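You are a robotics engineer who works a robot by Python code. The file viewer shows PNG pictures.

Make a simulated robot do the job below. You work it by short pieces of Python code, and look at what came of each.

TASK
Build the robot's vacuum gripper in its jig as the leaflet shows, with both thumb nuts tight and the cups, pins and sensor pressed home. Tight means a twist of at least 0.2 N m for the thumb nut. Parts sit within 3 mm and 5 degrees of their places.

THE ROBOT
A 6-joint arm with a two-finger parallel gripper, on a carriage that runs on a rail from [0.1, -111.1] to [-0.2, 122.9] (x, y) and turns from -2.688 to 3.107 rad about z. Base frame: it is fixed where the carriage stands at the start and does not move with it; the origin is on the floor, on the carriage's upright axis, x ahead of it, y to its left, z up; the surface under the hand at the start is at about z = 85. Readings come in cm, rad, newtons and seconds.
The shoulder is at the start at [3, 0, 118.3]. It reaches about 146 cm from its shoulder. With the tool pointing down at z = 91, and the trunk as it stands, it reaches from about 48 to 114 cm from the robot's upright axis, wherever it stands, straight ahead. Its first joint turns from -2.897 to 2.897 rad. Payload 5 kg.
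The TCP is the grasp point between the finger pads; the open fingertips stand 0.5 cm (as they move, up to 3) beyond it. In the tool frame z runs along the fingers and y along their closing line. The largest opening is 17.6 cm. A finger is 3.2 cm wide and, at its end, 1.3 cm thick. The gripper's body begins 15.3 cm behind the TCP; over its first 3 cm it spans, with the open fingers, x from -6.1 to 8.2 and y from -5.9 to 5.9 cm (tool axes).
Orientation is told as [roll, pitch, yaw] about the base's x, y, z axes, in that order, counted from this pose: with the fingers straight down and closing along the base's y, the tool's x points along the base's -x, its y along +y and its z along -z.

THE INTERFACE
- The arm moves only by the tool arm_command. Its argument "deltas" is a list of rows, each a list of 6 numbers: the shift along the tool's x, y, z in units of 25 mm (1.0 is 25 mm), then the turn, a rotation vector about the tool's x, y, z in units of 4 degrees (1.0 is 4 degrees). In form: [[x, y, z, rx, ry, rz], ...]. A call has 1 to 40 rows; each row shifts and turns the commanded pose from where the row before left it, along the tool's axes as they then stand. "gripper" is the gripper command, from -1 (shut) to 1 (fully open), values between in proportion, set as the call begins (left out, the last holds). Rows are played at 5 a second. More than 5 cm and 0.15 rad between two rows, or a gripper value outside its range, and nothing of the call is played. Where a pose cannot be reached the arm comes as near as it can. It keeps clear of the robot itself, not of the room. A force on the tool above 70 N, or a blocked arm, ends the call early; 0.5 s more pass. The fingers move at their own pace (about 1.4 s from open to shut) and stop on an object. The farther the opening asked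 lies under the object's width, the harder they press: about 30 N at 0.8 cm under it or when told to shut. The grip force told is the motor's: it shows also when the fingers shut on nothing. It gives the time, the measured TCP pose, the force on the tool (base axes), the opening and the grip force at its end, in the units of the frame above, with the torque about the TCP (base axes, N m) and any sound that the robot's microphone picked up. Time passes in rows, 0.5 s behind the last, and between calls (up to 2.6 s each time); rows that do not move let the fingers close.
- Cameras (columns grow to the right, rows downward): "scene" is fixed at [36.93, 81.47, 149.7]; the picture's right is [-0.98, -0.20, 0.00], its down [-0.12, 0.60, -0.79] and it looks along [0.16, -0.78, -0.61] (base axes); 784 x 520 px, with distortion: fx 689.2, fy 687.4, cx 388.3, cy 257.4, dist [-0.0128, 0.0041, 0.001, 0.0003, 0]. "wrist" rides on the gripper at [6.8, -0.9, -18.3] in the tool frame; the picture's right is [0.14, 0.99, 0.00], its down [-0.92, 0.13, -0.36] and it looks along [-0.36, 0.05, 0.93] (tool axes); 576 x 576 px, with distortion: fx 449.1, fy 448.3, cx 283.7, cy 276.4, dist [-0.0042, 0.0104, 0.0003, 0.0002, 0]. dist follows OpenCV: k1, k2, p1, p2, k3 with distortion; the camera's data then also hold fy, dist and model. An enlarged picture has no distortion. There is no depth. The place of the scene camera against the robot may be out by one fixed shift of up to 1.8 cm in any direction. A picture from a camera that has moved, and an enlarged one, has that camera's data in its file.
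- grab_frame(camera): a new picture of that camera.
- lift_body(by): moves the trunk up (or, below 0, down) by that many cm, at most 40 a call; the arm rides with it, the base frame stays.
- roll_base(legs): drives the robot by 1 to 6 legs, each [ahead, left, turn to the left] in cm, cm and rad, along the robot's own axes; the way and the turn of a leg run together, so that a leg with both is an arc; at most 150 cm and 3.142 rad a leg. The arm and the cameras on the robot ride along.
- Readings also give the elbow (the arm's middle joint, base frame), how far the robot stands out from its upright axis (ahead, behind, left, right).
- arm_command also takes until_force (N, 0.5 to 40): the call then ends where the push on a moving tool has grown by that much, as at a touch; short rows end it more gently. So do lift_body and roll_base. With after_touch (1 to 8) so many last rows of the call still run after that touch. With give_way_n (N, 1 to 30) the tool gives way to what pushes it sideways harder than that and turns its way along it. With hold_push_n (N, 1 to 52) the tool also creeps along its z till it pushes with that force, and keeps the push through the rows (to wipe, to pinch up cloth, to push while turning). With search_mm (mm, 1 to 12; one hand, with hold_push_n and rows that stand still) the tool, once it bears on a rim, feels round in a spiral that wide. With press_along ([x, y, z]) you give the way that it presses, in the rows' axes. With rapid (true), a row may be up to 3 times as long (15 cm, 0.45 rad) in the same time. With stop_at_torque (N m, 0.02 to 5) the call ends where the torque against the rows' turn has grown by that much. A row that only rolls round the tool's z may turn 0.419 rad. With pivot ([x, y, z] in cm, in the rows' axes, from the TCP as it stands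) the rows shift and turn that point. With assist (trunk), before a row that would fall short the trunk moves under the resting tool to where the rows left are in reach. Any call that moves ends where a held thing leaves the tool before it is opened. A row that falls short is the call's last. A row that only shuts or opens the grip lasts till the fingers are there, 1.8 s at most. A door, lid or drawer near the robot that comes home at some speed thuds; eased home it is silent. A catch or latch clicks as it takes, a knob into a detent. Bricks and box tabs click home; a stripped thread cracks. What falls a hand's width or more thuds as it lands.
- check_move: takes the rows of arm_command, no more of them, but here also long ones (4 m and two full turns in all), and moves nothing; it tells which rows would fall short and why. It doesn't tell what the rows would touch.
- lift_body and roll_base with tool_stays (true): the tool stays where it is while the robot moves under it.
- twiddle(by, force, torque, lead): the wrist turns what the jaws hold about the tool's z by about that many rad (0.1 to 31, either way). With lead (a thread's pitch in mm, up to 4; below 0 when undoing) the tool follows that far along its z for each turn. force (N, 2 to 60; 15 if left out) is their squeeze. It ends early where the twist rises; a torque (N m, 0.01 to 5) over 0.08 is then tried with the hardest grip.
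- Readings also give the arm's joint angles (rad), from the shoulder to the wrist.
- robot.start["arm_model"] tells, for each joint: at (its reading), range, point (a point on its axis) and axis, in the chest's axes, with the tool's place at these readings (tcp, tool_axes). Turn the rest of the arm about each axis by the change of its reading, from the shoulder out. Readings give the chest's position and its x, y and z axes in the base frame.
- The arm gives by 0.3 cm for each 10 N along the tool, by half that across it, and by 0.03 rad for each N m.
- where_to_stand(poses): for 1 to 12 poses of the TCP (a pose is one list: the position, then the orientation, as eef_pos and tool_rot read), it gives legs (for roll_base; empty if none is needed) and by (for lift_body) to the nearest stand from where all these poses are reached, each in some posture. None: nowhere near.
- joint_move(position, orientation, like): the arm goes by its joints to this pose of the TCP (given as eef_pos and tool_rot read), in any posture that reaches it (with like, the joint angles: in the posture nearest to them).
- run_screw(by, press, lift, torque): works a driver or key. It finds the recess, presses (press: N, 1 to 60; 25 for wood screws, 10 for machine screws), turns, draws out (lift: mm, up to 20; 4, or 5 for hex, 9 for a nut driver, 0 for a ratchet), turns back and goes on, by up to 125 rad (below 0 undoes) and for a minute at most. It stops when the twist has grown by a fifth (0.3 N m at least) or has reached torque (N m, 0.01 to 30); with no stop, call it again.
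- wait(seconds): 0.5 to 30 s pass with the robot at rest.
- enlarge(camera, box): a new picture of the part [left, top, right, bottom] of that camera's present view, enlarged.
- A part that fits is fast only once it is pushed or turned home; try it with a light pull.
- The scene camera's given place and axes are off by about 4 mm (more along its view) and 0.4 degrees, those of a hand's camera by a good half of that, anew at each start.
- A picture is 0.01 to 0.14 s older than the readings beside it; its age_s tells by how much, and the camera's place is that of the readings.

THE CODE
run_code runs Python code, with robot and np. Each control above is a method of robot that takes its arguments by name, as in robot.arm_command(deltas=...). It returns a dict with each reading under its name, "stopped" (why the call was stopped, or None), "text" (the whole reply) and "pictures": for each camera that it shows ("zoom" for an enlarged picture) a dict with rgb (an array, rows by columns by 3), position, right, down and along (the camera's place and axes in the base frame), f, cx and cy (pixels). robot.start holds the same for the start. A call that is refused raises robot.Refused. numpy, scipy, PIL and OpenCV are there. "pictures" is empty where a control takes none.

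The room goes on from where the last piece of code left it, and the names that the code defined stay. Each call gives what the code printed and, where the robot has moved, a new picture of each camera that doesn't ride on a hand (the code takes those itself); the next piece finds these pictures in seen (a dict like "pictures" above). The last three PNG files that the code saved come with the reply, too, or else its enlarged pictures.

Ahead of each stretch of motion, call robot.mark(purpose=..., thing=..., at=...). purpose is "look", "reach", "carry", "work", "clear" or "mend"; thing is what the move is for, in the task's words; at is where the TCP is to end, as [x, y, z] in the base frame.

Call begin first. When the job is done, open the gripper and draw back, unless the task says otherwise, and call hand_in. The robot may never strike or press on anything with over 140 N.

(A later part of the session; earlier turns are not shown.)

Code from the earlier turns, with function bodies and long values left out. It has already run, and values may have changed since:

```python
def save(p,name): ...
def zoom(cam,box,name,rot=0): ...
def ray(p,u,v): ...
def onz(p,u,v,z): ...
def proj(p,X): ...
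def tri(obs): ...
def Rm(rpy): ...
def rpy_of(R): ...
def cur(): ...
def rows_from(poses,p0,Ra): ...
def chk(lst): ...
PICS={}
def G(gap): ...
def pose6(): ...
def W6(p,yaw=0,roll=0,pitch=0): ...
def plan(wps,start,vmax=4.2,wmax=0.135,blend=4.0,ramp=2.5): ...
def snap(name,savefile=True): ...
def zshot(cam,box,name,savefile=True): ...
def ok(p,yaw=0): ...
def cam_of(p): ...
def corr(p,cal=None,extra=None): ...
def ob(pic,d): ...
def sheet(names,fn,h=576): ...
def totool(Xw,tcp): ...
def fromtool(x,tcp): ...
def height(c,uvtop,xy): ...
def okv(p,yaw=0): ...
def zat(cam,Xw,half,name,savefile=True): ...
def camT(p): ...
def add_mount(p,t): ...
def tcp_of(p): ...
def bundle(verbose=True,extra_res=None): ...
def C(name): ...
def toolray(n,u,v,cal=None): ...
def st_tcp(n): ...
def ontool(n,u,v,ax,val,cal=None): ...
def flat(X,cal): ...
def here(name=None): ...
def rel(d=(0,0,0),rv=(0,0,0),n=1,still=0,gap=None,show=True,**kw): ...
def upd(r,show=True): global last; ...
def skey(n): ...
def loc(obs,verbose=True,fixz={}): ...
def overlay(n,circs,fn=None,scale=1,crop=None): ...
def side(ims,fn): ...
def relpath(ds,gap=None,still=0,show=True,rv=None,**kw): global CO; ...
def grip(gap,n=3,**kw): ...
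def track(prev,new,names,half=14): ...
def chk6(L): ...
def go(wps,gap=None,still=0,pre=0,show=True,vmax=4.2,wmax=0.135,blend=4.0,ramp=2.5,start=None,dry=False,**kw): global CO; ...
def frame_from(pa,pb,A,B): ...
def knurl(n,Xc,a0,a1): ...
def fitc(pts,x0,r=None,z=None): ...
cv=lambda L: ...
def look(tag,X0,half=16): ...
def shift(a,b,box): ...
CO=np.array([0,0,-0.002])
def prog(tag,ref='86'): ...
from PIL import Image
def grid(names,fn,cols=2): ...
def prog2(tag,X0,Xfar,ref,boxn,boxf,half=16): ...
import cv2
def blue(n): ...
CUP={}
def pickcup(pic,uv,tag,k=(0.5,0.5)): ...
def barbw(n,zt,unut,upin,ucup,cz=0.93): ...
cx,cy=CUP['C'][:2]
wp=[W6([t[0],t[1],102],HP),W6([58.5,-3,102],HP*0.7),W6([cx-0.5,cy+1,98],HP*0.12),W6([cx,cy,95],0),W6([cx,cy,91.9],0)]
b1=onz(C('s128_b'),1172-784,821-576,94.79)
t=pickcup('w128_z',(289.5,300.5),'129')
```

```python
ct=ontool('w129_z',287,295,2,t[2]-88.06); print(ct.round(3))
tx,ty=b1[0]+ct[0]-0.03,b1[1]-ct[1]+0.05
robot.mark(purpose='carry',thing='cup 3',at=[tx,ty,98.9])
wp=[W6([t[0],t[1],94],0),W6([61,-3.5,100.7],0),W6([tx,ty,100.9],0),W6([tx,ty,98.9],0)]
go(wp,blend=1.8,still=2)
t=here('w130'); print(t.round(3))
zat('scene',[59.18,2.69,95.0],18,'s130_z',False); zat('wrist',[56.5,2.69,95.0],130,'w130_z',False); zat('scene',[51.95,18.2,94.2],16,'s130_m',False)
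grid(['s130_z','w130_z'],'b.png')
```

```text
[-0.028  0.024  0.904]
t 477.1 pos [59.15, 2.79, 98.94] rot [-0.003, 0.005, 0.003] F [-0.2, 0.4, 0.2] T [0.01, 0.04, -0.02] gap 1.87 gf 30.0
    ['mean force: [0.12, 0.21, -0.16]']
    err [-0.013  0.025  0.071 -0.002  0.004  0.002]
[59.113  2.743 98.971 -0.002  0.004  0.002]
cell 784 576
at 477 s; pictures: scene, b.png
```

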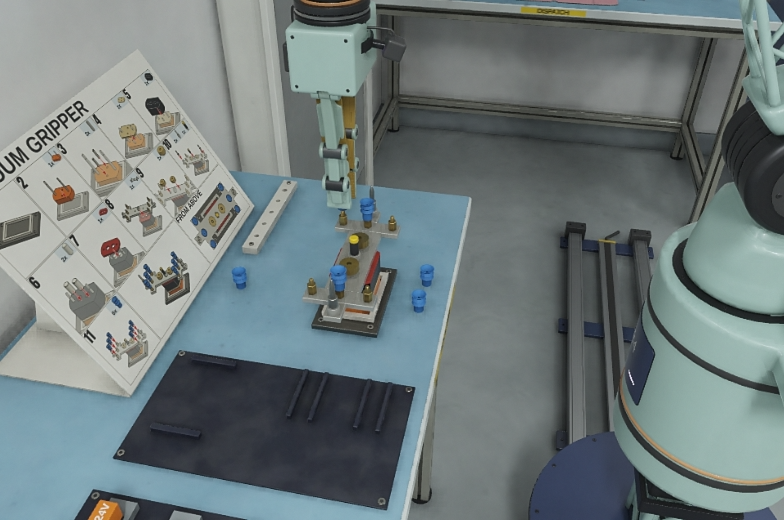

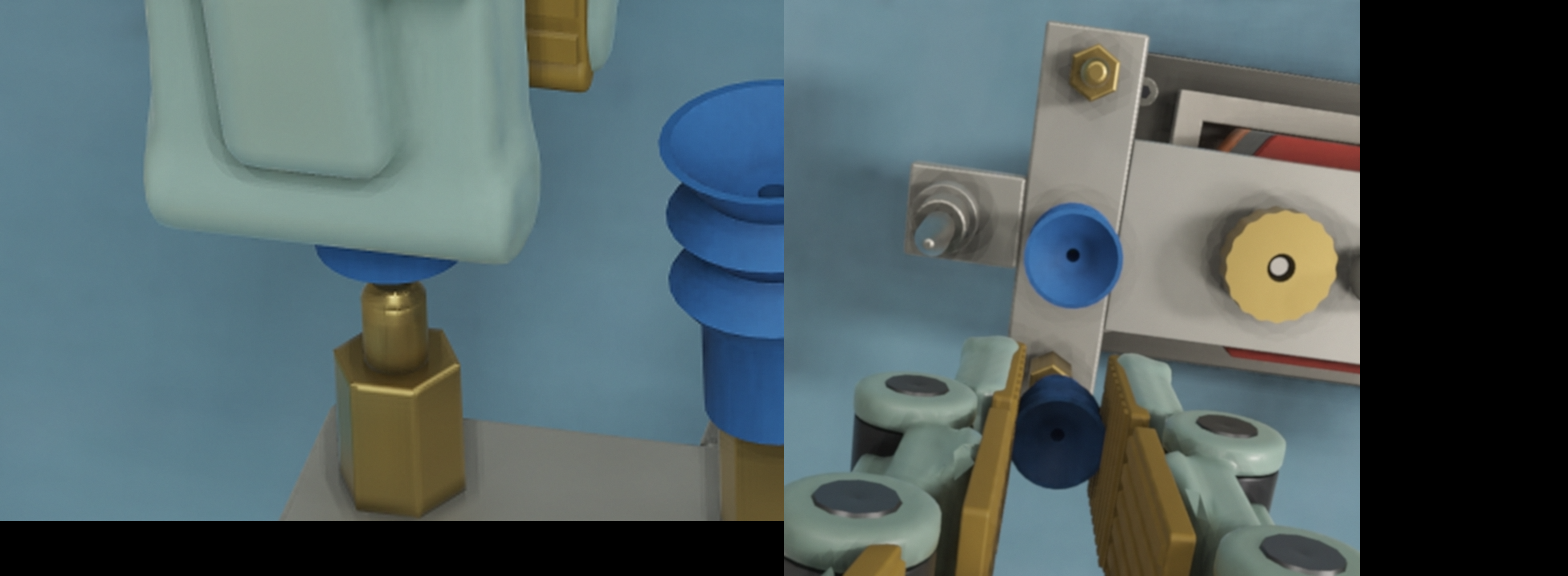

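```python
def stackfit(n,zt,obs,target,ucup,cz=0.92):
    # obs: list of ((fx,fy,z),(u,v)) with stack-frame xy ; returns move in base axes
    P=[];T=[]
    for (fx,fy,z),(u,v) in obs:
        q=ontool(n,u-784,v,2,zt-z); T.append((Rm(CO)@np.r_[q[:2],0])[:2]); P.append((fx,fy))
    P=np.array(P,float);T=np.array(T); p=P-P.mean(0); q=T-T.mean(0)
    th=np.arctan2((p[:,0]*q[:,1]-p[:,1]*q[:,0]).sum(),(p*q).sum()); R=np.array([[np.cos(th),-np.sin(th)],[np.sin(th),np.cos(th)]])
    res=q-p@R.T; tg=T.mean(0)+R@(np.array(target)-P.mean(0))
    cu=(Rm(CO)@np.r_[ontool(n,ucup[0]-784,ucup[1],2,cz)[:2],0])[:2]
    print('th',round(th,4),'res',res.round(2).tolist(),'cup',cu.round(3),'move',(tg-cu).round(3)); return tg-cu
stackfit('w130_z',98.95,[((-3.6,-7.8,94.79),(1097,72.5)),((0,-7.8,96.73),(1073.5,255.5)),((0,-10.8,97.47),(930,243)),((0,-2.9,94.03),(1281.5,267))],(3.6,-7.8),(1057.5,441))
for z in (95.2,95.3,95.4): print(z,fitc({'s130_z':[(316,250),(330,268),(355,279),(390,284),(425,280),(448,269),(457,261)]},[59.2,2.6,z,0.7],r=0.693,z=z))
print(onz(C('s130_z'),393,284,94.79))
```

```text
th 0.0034 res [[0.05, -0.02], [-0.03, -0.06], [-0.02, 0.09], [0.0, -0.02]] cup [0.006 0.01 ] move [ 0.074 -0.091]
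95.2 (array([59.178,  2.679, 95.2  ,  0.693]), 0.015956535793183124)
95.3 (array([59.136,  2.822, 95.3  ,  0.693]), 0.016050430447351993)
95.4 (array([59.094,  2.965, 95.4  ,  0.693]), 0.016145246652092604)
[59.167  2.76  94.79 ]
at 477 s; pictures: none, as the robot has not moved
```

```python
relpath([(0.035,-0.085,-0.2),(0,0,-0.15)],still=2)
t=here('w131'); print(t.round(3))
zat('scene',[59.18,2.69,95.0],18,'s131_z',False); zat('wrist',[56.5,2.69,95.0],130,'w131_z',False)
print('finger',shift('s130_z','s131_z',(130,100,560,240)))
for nm,box in (('far',(290,50,338,98)),('mid',(235,200,345,312)),('pin',(125,185,200,265)),('nut',(440,205,555,325)),('cup',(230,390,320,490))): print(nm,shift('w130_z','w131_z',box))
grid(['s131_z','w131_z'],'b.png')
```

```text
t 478.0 pos [59.17, 2.74, 98.57] rot [-0.004, 0.005, 0.003] F [0.1, -0.9, 0.3] T [0.02, 0.01, 0.0] gap 1.87 gf 29.2
    ['mean force: [0.21, 0.51, -0.6]']
[59.126  2.679 98.584 -0.004  0.004  0.004]
finger (0, 36, 0.99)
far (2, -6, 0.98)
mid (1, -3, 0.98)
pin (-2, -3, 0.98)
nut (4, -2, 0.98)
cup (-5, -4, 0.99)
cell 784 576
at 478 s; pictures: scene, b.png
```

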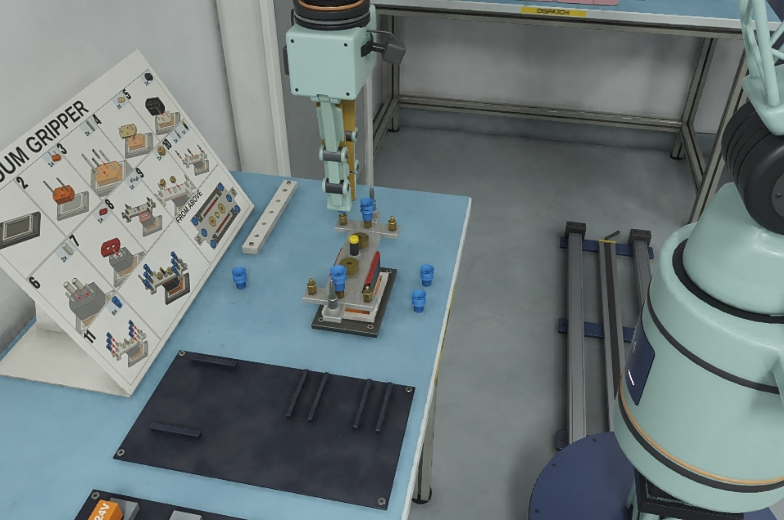

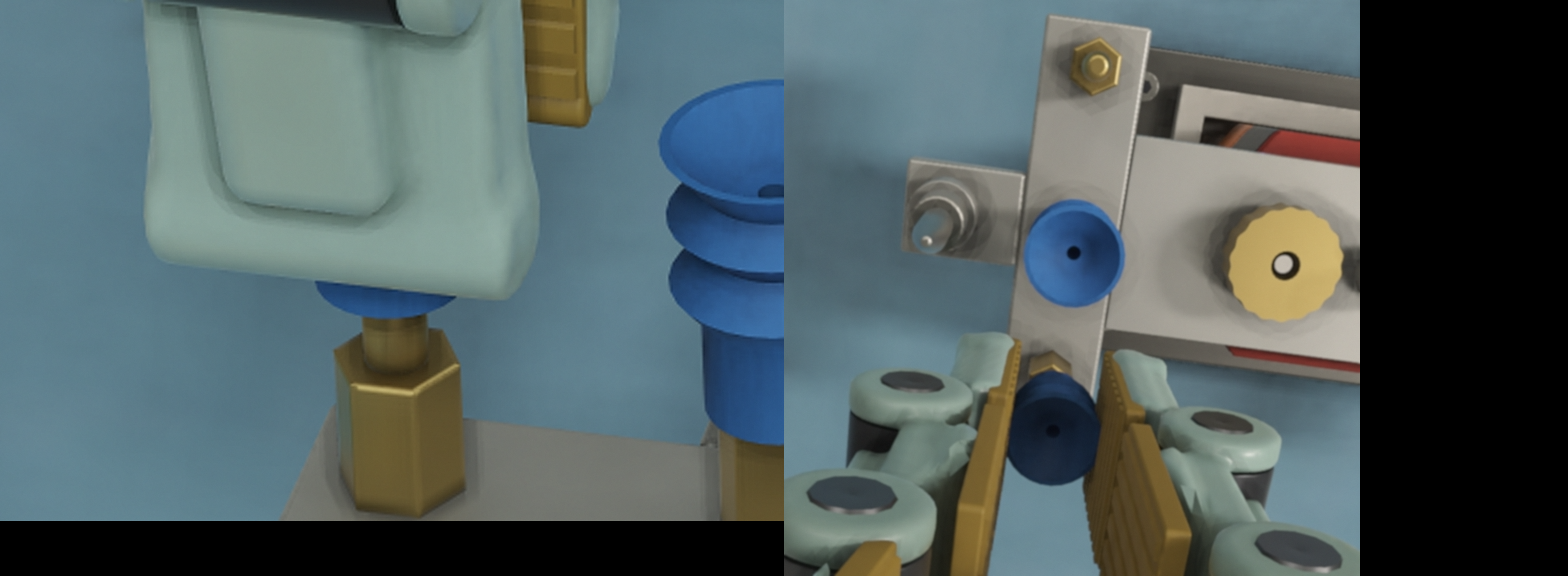

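```python
stackfit('w131_z',98.57,[((-3.6,-7.8,94.79),(1098.5,66)),((0,-7.8,96.73),(1074.5,253.5)),((0,-10.8,97.47),(927.5,241)),((0,-2.9,94.03),(1285.5,265))],(3.6,-7.8),(1052.5,437))
for z in (94.85,94.92,95.0): print(z,fitc({'s131_z':[(316,285),(330,303),(355,314),(390,319),(425,315),(448,304),(456,296)]},[59.2,2.6,z,0.7],r=0.693,z=z))
Image.fromarray(PICS['s131_z']['rgb'][240:420,290:490]).resize((1000,900),Image.BICUBIC).save('c.png')
```

```text
th 0.0034 res [[0.03, -0.01], [-0.03, -0.05], [-0.01, 0.08], [0.01, -0.01]] cup [0.    0.003] move [0.036 0.014]
94.85 (array([59.184,  2.723, 94.85 ,  0.693]), 0.017359743719524312)
94.92 (array([59.154,  2.823, 94.92 ,  0.693]), 0.017422582940981646)
95.0 (array([59.121,  2.936, 95.   ,  0.693]), 0.01749493399468527)
at 478 s; pictures: c.png
```

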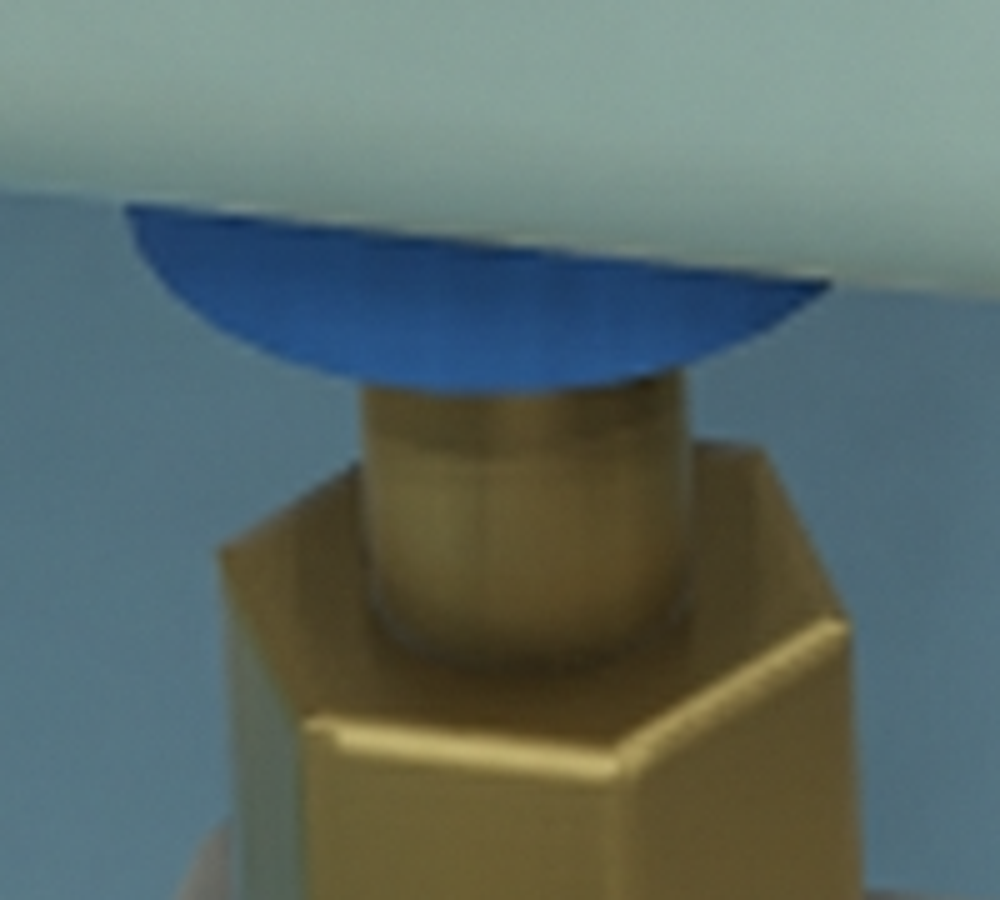

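```python
robot.mark(purpose='work',thing='cup 3',at=[59.12,2.7,97.65])
relpath([(0,-0.015,-0.1)]+[(0,0,-0.13)]*4,still=2,until_force=4)
t=here('w132'); print(t.round(3))
prog2('132',[59.18,2.69,95.0],[51.95,18.2,94.2],'130',(330,430,480,518),(300,150,480,480),half=18)
print('finger',shift('s131_z','s132_z',(130,130,560,270)))
```

```text
t 479.7 pos [59.27, 2.86, 98.23] rot [-0.004, 0.005, 0.003] F [-0.5, -1.4, -0.1] T [-0.07, -0.01, 0.05] gap 1.87 gf 29.6
    ["stopped in row 6: the force on the tool changed by as much as was asked; the commanded pose now lies on the row's line, as far along as the tool got"]
[59.226  2.776 98.236 -0.003  0.004  0.002]
near (-8, 2, 0.98) far (5, 0, 0.96)
cell 784 521
finger (-7, 32, 0.99)
at 480 s; pictures: scene, b.png
```

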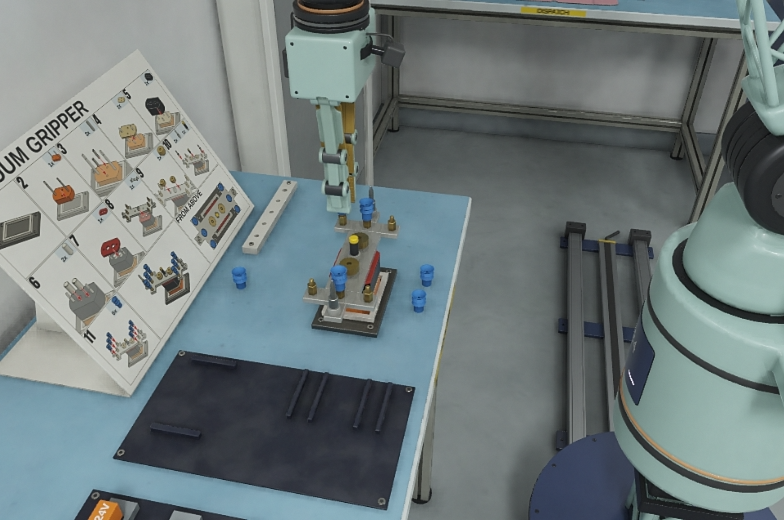

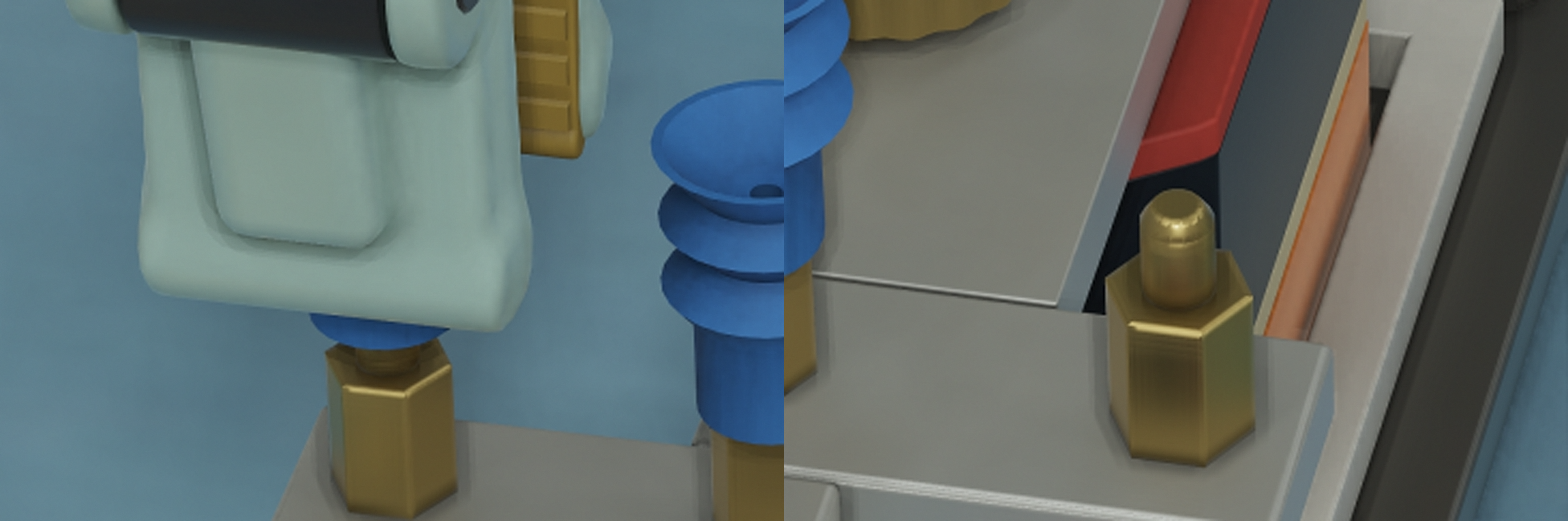

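```python
relpath([(-0.009,0.008,-0.125)]*8,still=2)
prog2('133',[59.18,2.69,95.0],[51.95,18.2,94.2],'130',(330,430,480,518),(300,150,480,480),half=18)
print('finger',shift('s132_z','s133_z',(130,160,560,300)))
```

```text
t 481.8 pos [59.24, 2.67, 97.75] rot [-0.004, -0.001, 0.003] F [2.4, -1.0, 10.8] T [-0.02, -0.04, 0.0] gap 1.87 gf 29.1
    ['mean force: [0.74, -1.0, 10.8]', 'heard: snap']
near (-10, 2, 0.97) far (6, -4, 0.96)
cell 784 521
finger (2, 55, 0.99)
at 482 s; pictures: scene, b.png
```

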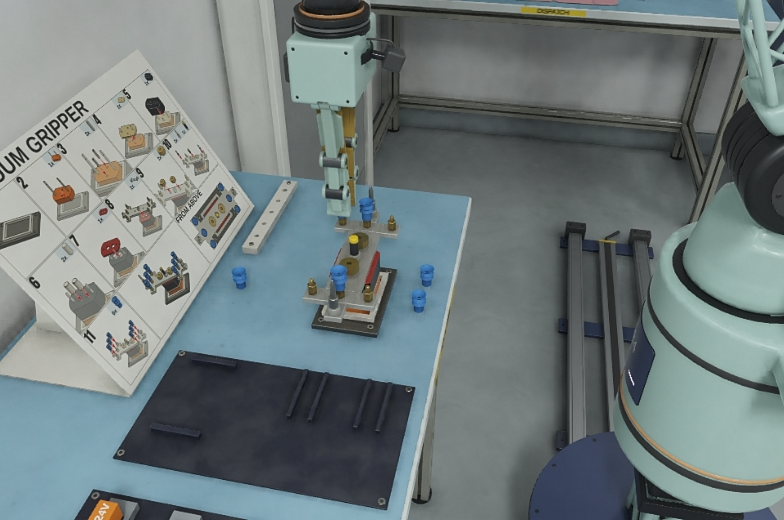

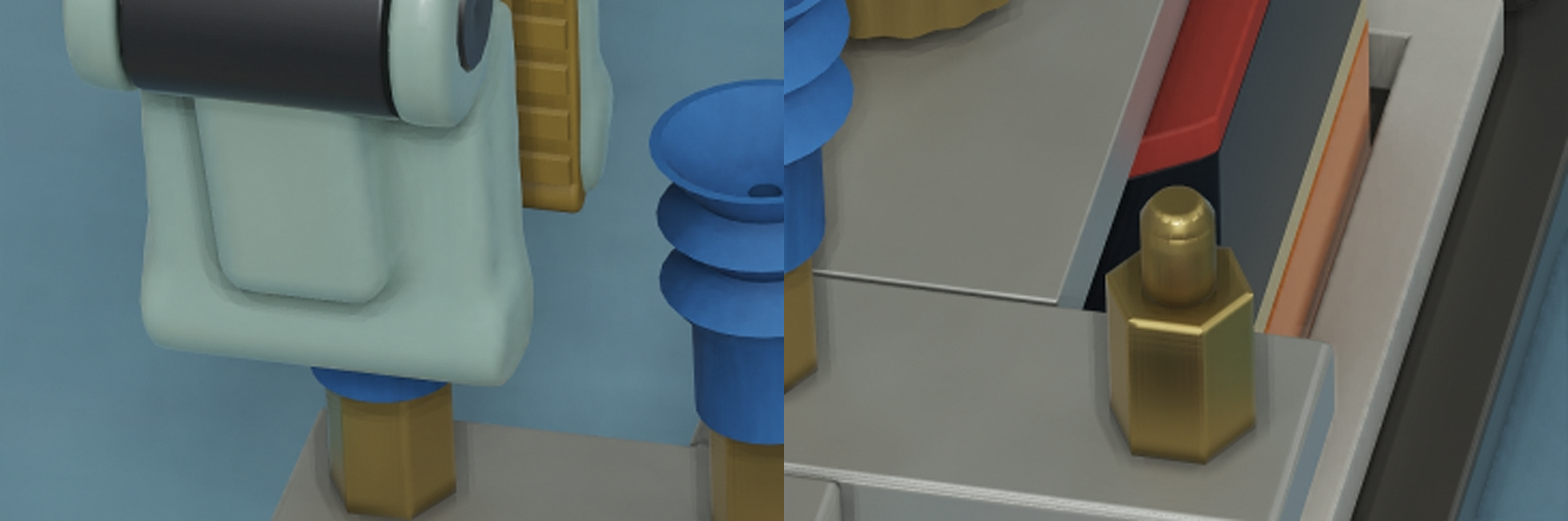

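```python
relpath([(0.005,-0.01,0.18)]*3,still=2)
prog2('134',[59.18,2.69,95.0],[51.95,18.2,94.2],'130',(330,430,480,518),(300,150,480,480),half=18)
print('finger',shift('s133_z','s134_z',(130,220,560,360)))
```

```text
t 482.9 pos [59.23, 2.68, 97.77] rot [-0.003, 0.004, 0.003] F [0.3, -0.2, -3.2] T [-0.01, 0.02, 0.01] gap 1.87 gf 29.9
    ['mean force: [-0.18, -0.44, -2.99]']
near (-7, 1, 0.98) far (6, 0, 0.96)
cell 784 521
finger (2, -1, 0.99)
at 483 s; pictures: scene, b.png
```

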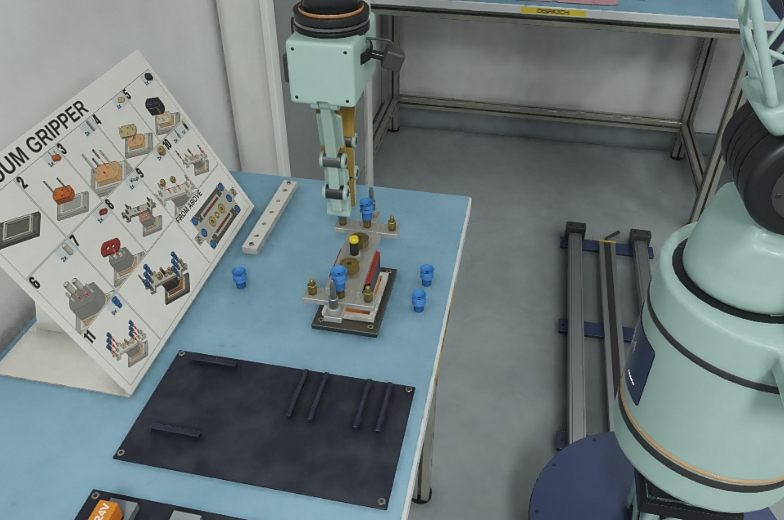

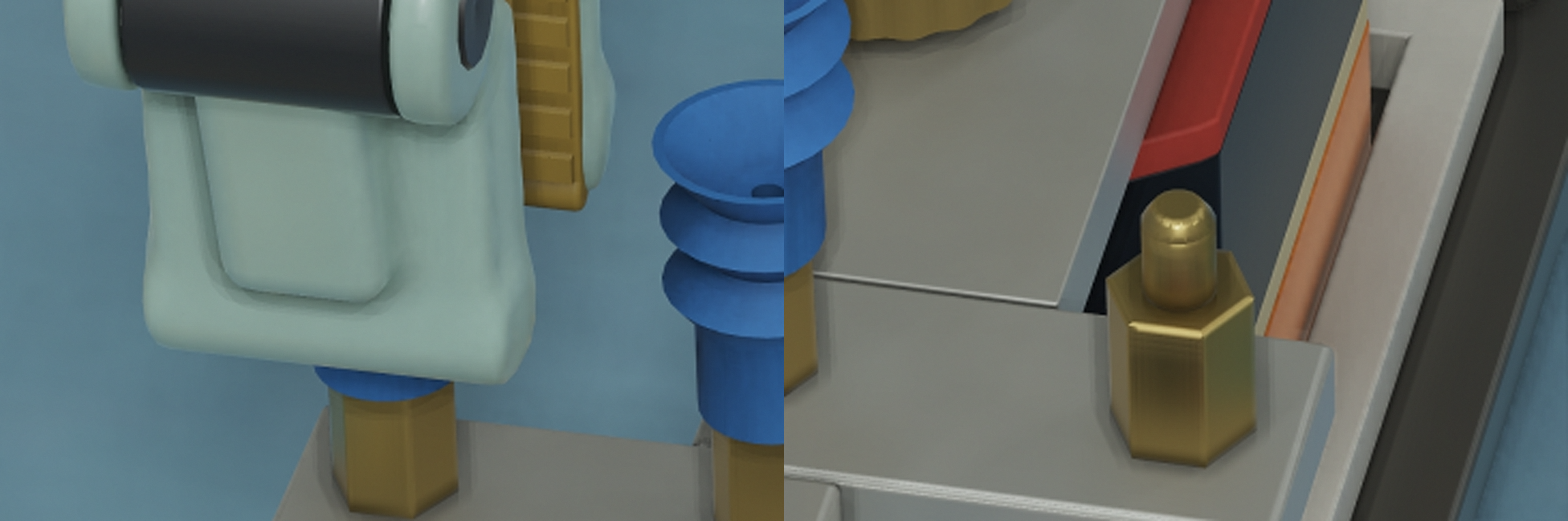

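```python
t=here(); cx,cy=CUP['A'][:2]
wp=[W6([t[0],t[1],101.3],0),W6([66,7,99.5],0),W6([cx,cy,95.5],0),W6([cx,cy,91.8],0)]
robot.mark(purpose='clear',thing='cup 3',at=[float(t[0]),float(t[1]),101.3])
robot.mark(purpose='reach',thing='cup 4',at=[cx,cy,91.9])
go(wp,gap=3.1,pre=2,blend=1.6,still=2)
t=here('w135'); print(t.round(3))
zat('wrist',[cx,cy,87.6],70,'w135_z',False); zat('scene',[cx,cy,88],22,'s135_z',False)
zat('scene',[57.3,2.6,95.2],32,'s135_c',False); zat('scene',[59.1,18.3,94.6],18,'s135_b',False)
grid(['w135_z','s135_z','s135_c','s135_b'],'b.png')
```

```text
t 485.8 pos [72.33, 11.14, 91.77] rot [-0.003, 0.006, 0.003] F [-0.3, -0.1, -0.7] T [-0.01, 0.03, 0.0] gap 3.17 gf 0.1
    ['mean force: [-0.2, 0.21, -0.27]']
    err [-0.216  0.083 -0.043 -0.003  0.005  0.003]
[72.285 11.084 91.757 -0.003  0.005  0.003]
cell 784 576
at 486 s; pictures: scene, b.png
```

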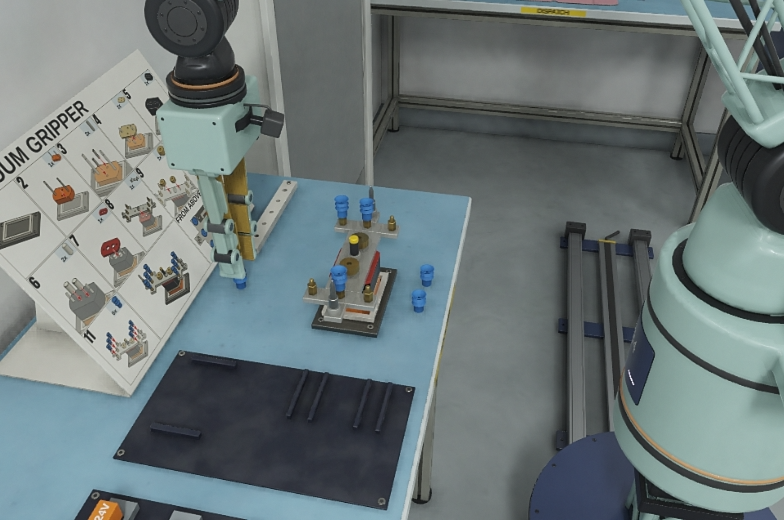

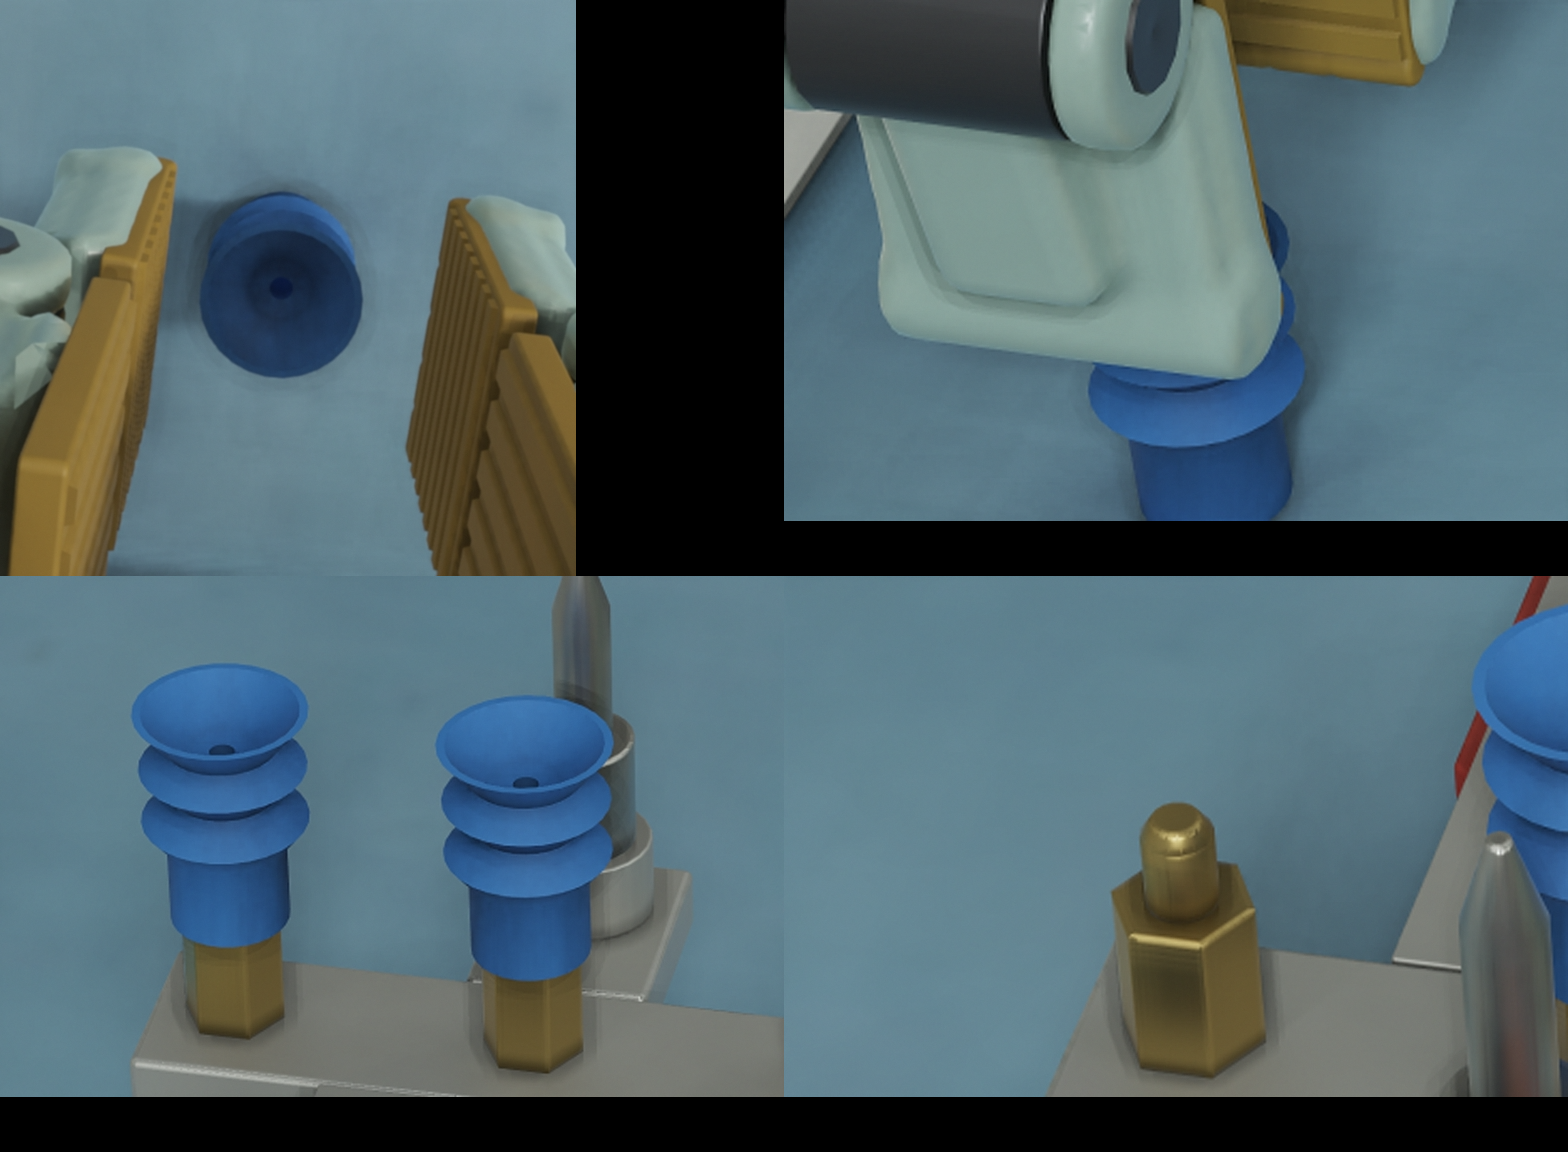

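```python
b4=onz(C('s135_b'),1176-784,817-576,94.79); print('B4',b4.round(3))
t=pickcup('w135_z',(281,299.5),'136')
```

```text
B4 [59.091 18.283 94.79 ]
cup tool [-0.306 -0.101  3.697] d [ 0.306 -0.12  -0.001]
t 487.0 pos [72.62, 11.13, 89.28] rot [-0.003, 0.006, 0.003] F [0.2, -0.4, -1.1] T [0.01, 0.03, 0.01] gap 2.74 gf 0.0
t 488.2 pos [72.6, 11.12, 89.29] rot [-0.003, 0.006, 0.003] F [0.9, 0.1, 0.9] T [-0.04, 0.03, 0.0] gap 1.83 gf 29.3
    ['mean force: [0.04, 0.08, 0.09]']
[72.623 11.087 89.341 -0.003  0.005  0.003]
cell 784 576
at 488 s; pictures: scene, b.png
```

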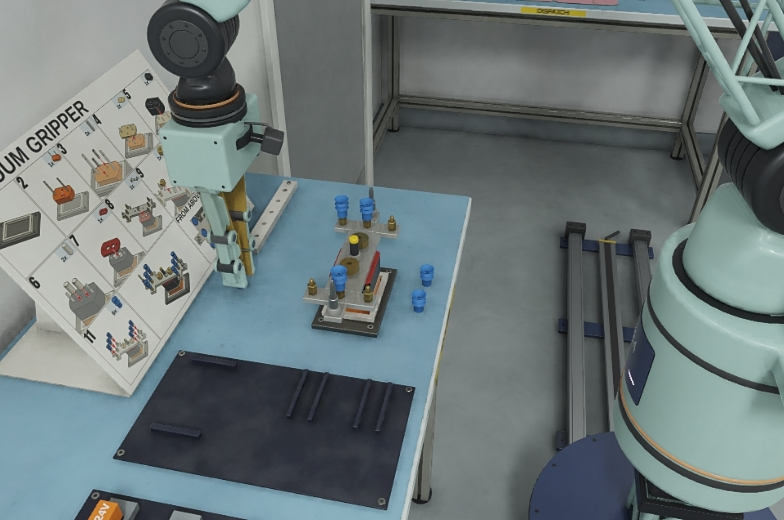

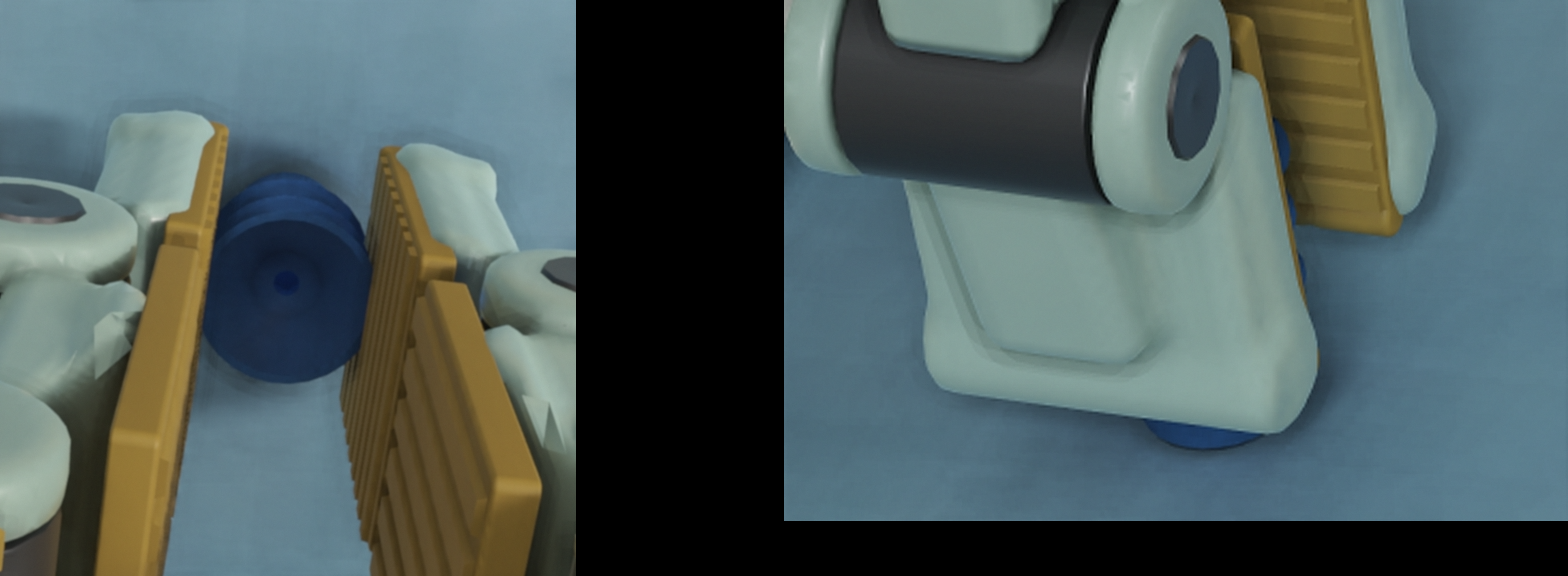

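```python
cz=t[2]-88.06-0.02
ct=ontool('w136_z',287,297,2,cz); print(ct.round(3))
tx,ty=b4[0]+ct[0]-0.03,b4[1]-ct[1]
hz=94.79+0.45+cz+2.73
robot.mark(purpose='carry',thing='cup 4',at=[tx,ty,hz])
wp=[W6([t[0],t[1],94],0),W6([63,16.3,100.8],0),W6([tx,ty,101.2],0),W6([tx,ty,hz],0)]
go(wp,blend=1.8,still=2)
t=here('w137'); print(t.round(3))
zat('scene',[59.1,18.28,95.0],18,'s137_z',False); zat('wrist',[56.5,18.28,95.0],130,'w137_z',False); zat('scene',[52.0,2.6,94.2],16,'s137_m',False)
grid(['s137_z','w137_z'],'b.png')
```

```text
[-0.013  0.03   1.261]
t 490.3 pos [59.05, 18.14, 99.18] rot [-0.001, 0.006, 0.003] F [0.5, -0.3, 0.1] T [0.02, -0.01, 0.0] gap 1.83 gf 29.9
    ['mean force: [0.11, 0.09, -0.46]']
    err [ 0.017 -0.179 -0.046 -0.003  0.006  0.002]
[59.064 18.074 99.185 -0.003  0.006  0.002]
cell 784 576
at 490 s; pictures: scene, b.png
```

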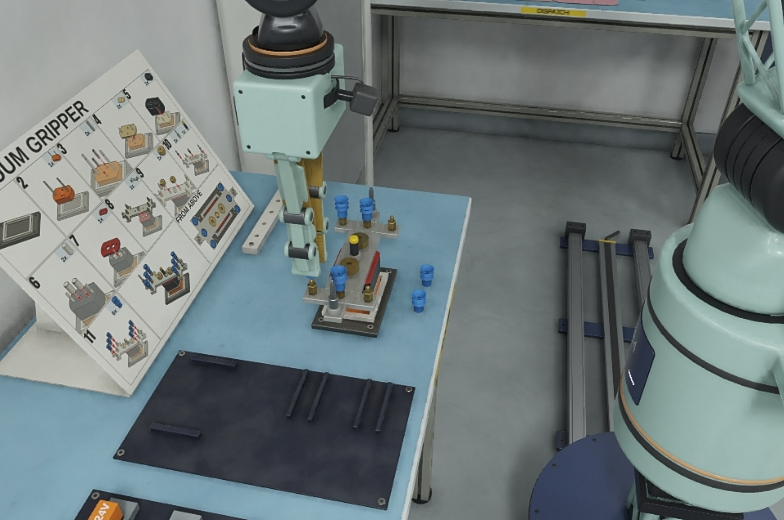

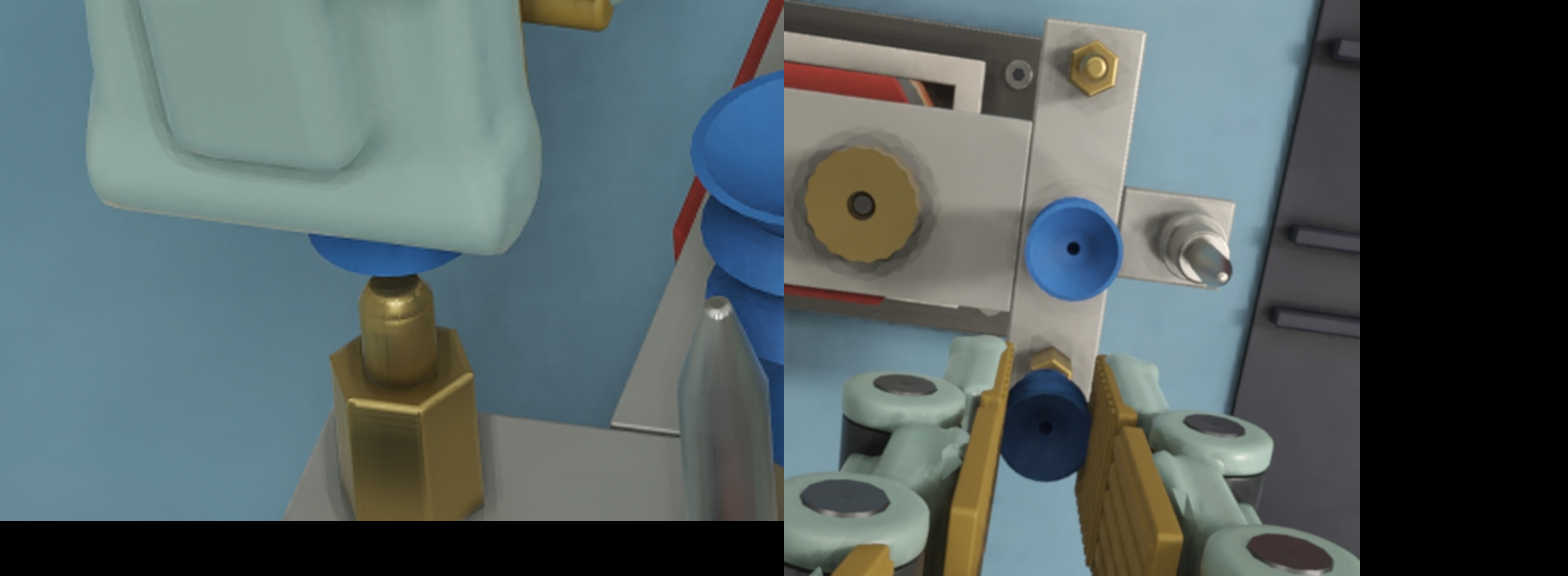

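```python
stackfit('w137_z',99.2,[((-3.6,7.8,94.79),(1094.5,68)),((0,7.8,96.73),(1074,249)),((0,10.8,97.47),(1222,276)),((0,2.9,94.03),(861.5,205))],(3.6,7.8),(1045.5,434),cz)
for z in (95.1,95.2,95.3): print(z,fitc({'s137_z':[(310,237),(322,257),(348,271),(385,276),(420,273),(447,263),(461,253)]},[59.1,18.2,z,0.7],r=0.693,z=z))
print(onz(C('s137_z'),395,279,94.79))
```

```text
th 0.0071 res [[0.05, -0.01], [-0.04, -0.02], [0.0, -0.04], [-0.01, 0.07]] cup [-0.019  0.017] move [-0.015  0.131]
95.1 (array([59.178, 17.916, 95.1  ,  0.693]), 0.008397088531176933)
95.2 (array([59.136, 18.031, 95.2  ,  0.693]), 0.008968026309845722)
95.3 (array([59.094, 18.146, 95.3  ,  0.693]), 0.009536082260441892)
[59.097 18.253 94.79 ]
at 490 s; pictures: none, as the robot has not moved
```

```python
relpath([(-0.015,0.095,-0.18),(0,0,-0.13)],still=2)
t=here('w138'); print(t.round(3))
zat('scene',[59.1,18.28,95.0],18,'s138_z',False); zat('wrist',[56.5,18.28,95.0],130,'w138_z',False)
def subshift(a,b,c,h):
    A=PICS[a]['rgb'][int(c[1]-h):int(c[1]+h),int(c[0]-h):int(c[0]+h)]; B=PICS[b]['rgb']; m=28
    x0=max(0,int(c[0]-h-m)); y0=max(0,int(c[1]-h-m)); S=B[y0:int(c[1]+h+m),x0:int(c[0]+h+m)]
    r=cv2.matchTemplate(S,A,cv2.TM_CCOEFF_NORMED); _,s,_,(i,j)=cv2.minMaxLoc(r)
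    f=lambda p,q,w:(p-w)/(2*(p-2*q+w))
    di=f(*r[j,i-1:i+2]) if 0<i<r.shape[1]-1 else 0; dj=f(*r[j-1:j+2,i]) if 0<j<r.shape[0]-1 else 0
    return (c[0]+x0+i+di-int(c[0]-h), c[1]+y0+j+dj-int(c[1]-h))
def retrack(a,b,obs,ucup):
    H={94.79:14,96.73:52,97.47:12,94.03:16}
    o=[(P,(lambda q:(q[0]+784,q[1]))(subshift(a,b,(uv[0]-784,uv[1]),H[P[2]]))) for P,uv in obs]
    q=subshift(a,b,(ucup[0]-784,ucup[1]),50); return o,(q[0]+784,q[1])
o,uc=retrack('w137_z','w138_z',[((-3.6,7.8,94.79),(1094.5,68)),((0,7.8,96.73),(1074,249)),((0,10.8,97.47),(1222,276)),((0,2.9,94.03),(861.5,205))],(1045.5,434))
mv=stackfit('w138_z',98.88,o,(3.6,7.8),uc,cz)
du,dv,_=shift('s137_z','s138_z',(80,100,550,235)); print(du,dv)
for z in (94.85,94.93,95.0): print(z,fitc({'s138_z':[(u+du,v+dv) for u,v in [(310,237),(322,257),(348,271),(385,276),(420,273),(447,263),(461,253)]]},[59.1,18.2,z,0.7],r=0.693,z=z)[0])
grid(['s138_z','w138_z'],'b.png')
```

```text
t 491.2 pos [59.01, 18.4, 98.86] rot [-0.003, 0.006, 0.003] F [-0.4, 0.7, -0.6] T [0.02, 0.04, 0.02] gap 1.83 gf 29.7
    ['mean force: [-0.4, 0.13, 0.02]']
[59.034 18.356 98.924 -0.003  0.005  0.003]
th 0.0069 res [[0.04, -0.01], [-0.04, -0.01], [0.01, -0.04], [-0.01, 0.06]] cup [-0.02   0.017] move [-0.002  0.022]
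-1 47
94.85 [59.121 18.19  94.85   0.693]
94.93 [59.088 18.281 94.93   0.693]
95.0 [59.059 18.361 95.     0.693]
cell 784 576
at 491 s; pictures: scene, b.png
```

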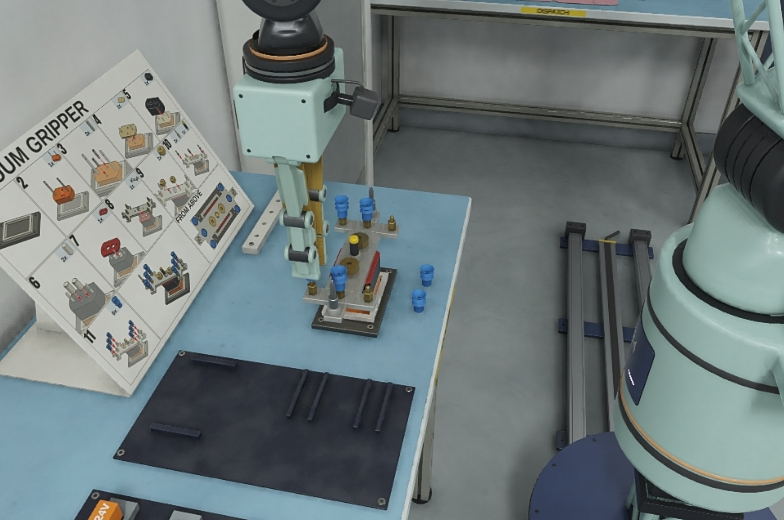

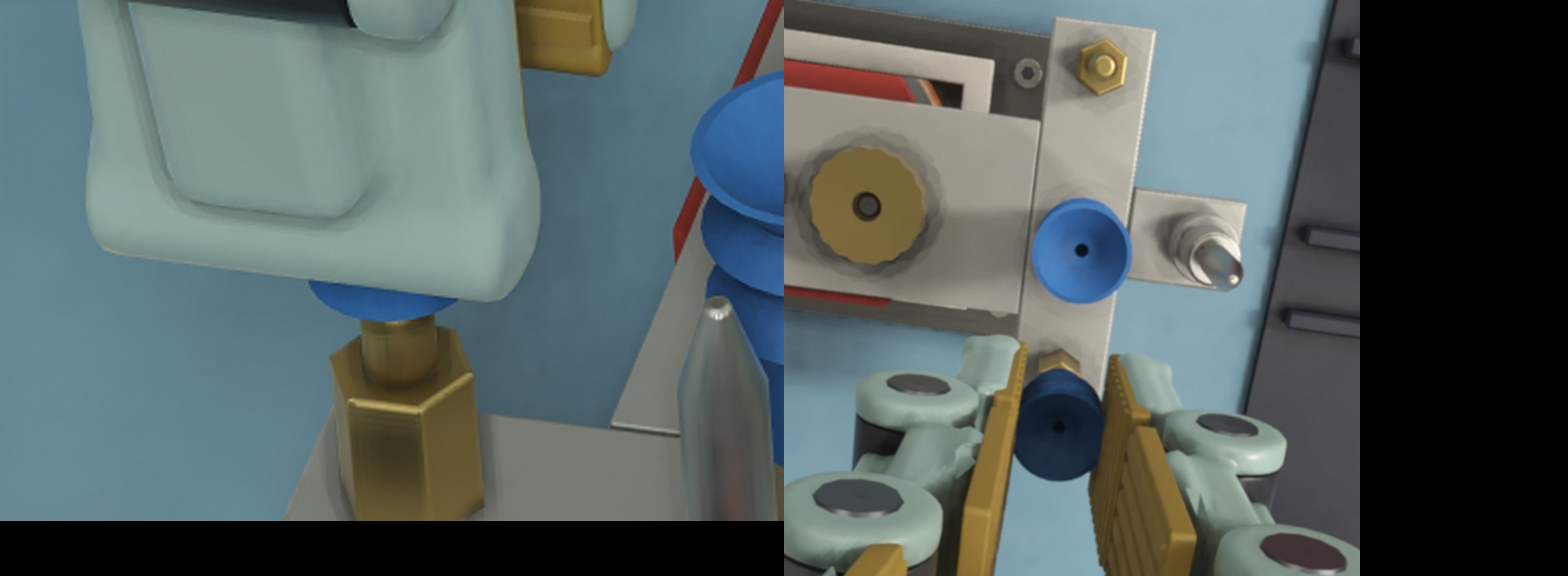

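```python
robot.mark(purpose='work',thing='cup 4',at=[59.05,18.3,97.98])
relpath([(-0.01,0,-0.1)]+[(0,0,-0.13)]*4,still=2,until_force=4)
t=here('w139'); print(t.round(3))
prog2('139',[59.1,18.28,95.0],[52.0,2.6,94.2],'137',(335,430,490,518),(310,180,470,460),half=18)
print('finger',shift('s138_z','s139_z',(80,140,550,280)))
```

```text
t 492.9 pos [58.96, 18.22, 98.39] rot [-0.003, 0.006, 0.003] F [0.0, -0.8, 0.7] T [0.0, 0.01, 0.01] gap 1.83 gf 29.4
    ["stopped in row 6: the force on the tool changed by as much as was asked; the commanded pose now lies on the row's line, as far along as the tool got"]
[59.024 18.171 98.382 -0.003  0.005  0.003]
near (5, 0, 0.99) far (0, -2, 1.0)
cell 784 521
finger (11, 45, 0.99)
at 493 s; pictures: scene, b.png
```

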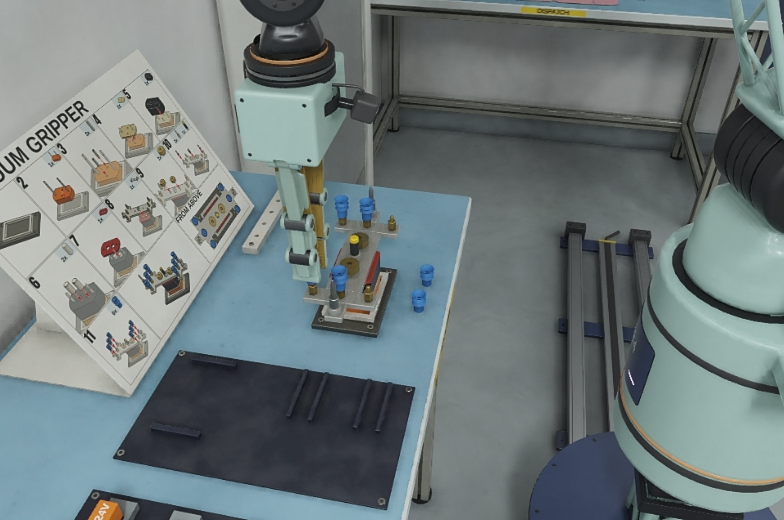

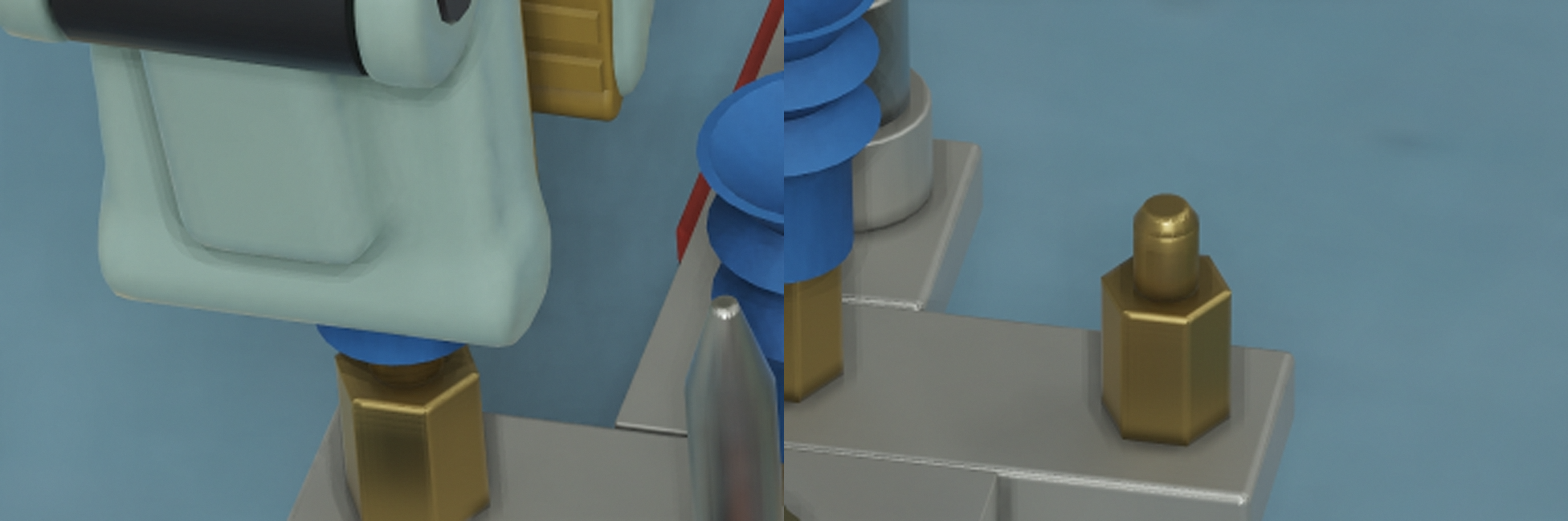

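```python
relpath([(-0.008,-0.014,-0.122)]*8,still=2)
prog2('140',[59.1,18.28,95.0],[52.0,2.6,94.2],'137',(335,440,490,518),(310,180,470,460),half=18)
print('finger',shift('s139_z','s140_z',(80,190,550,320)))
```

```text
t 495.0 pos [59.06, 18.35, 97.81] rot [-0.001, 0.003, 0.003] F [1.5, 0.3, 10.1] T [0.02, -0.06, 0.02] gap 1.83 gf 29.3
    ['mean force: [1.31, 0.85, 10.32]', 'heard: snap']
near (5, 3, 0.99) far (-2, -4, 0.99)
cell 784 521
finger (5, 60, 0.98)
at 495 s; pictures: scene, b.png
```

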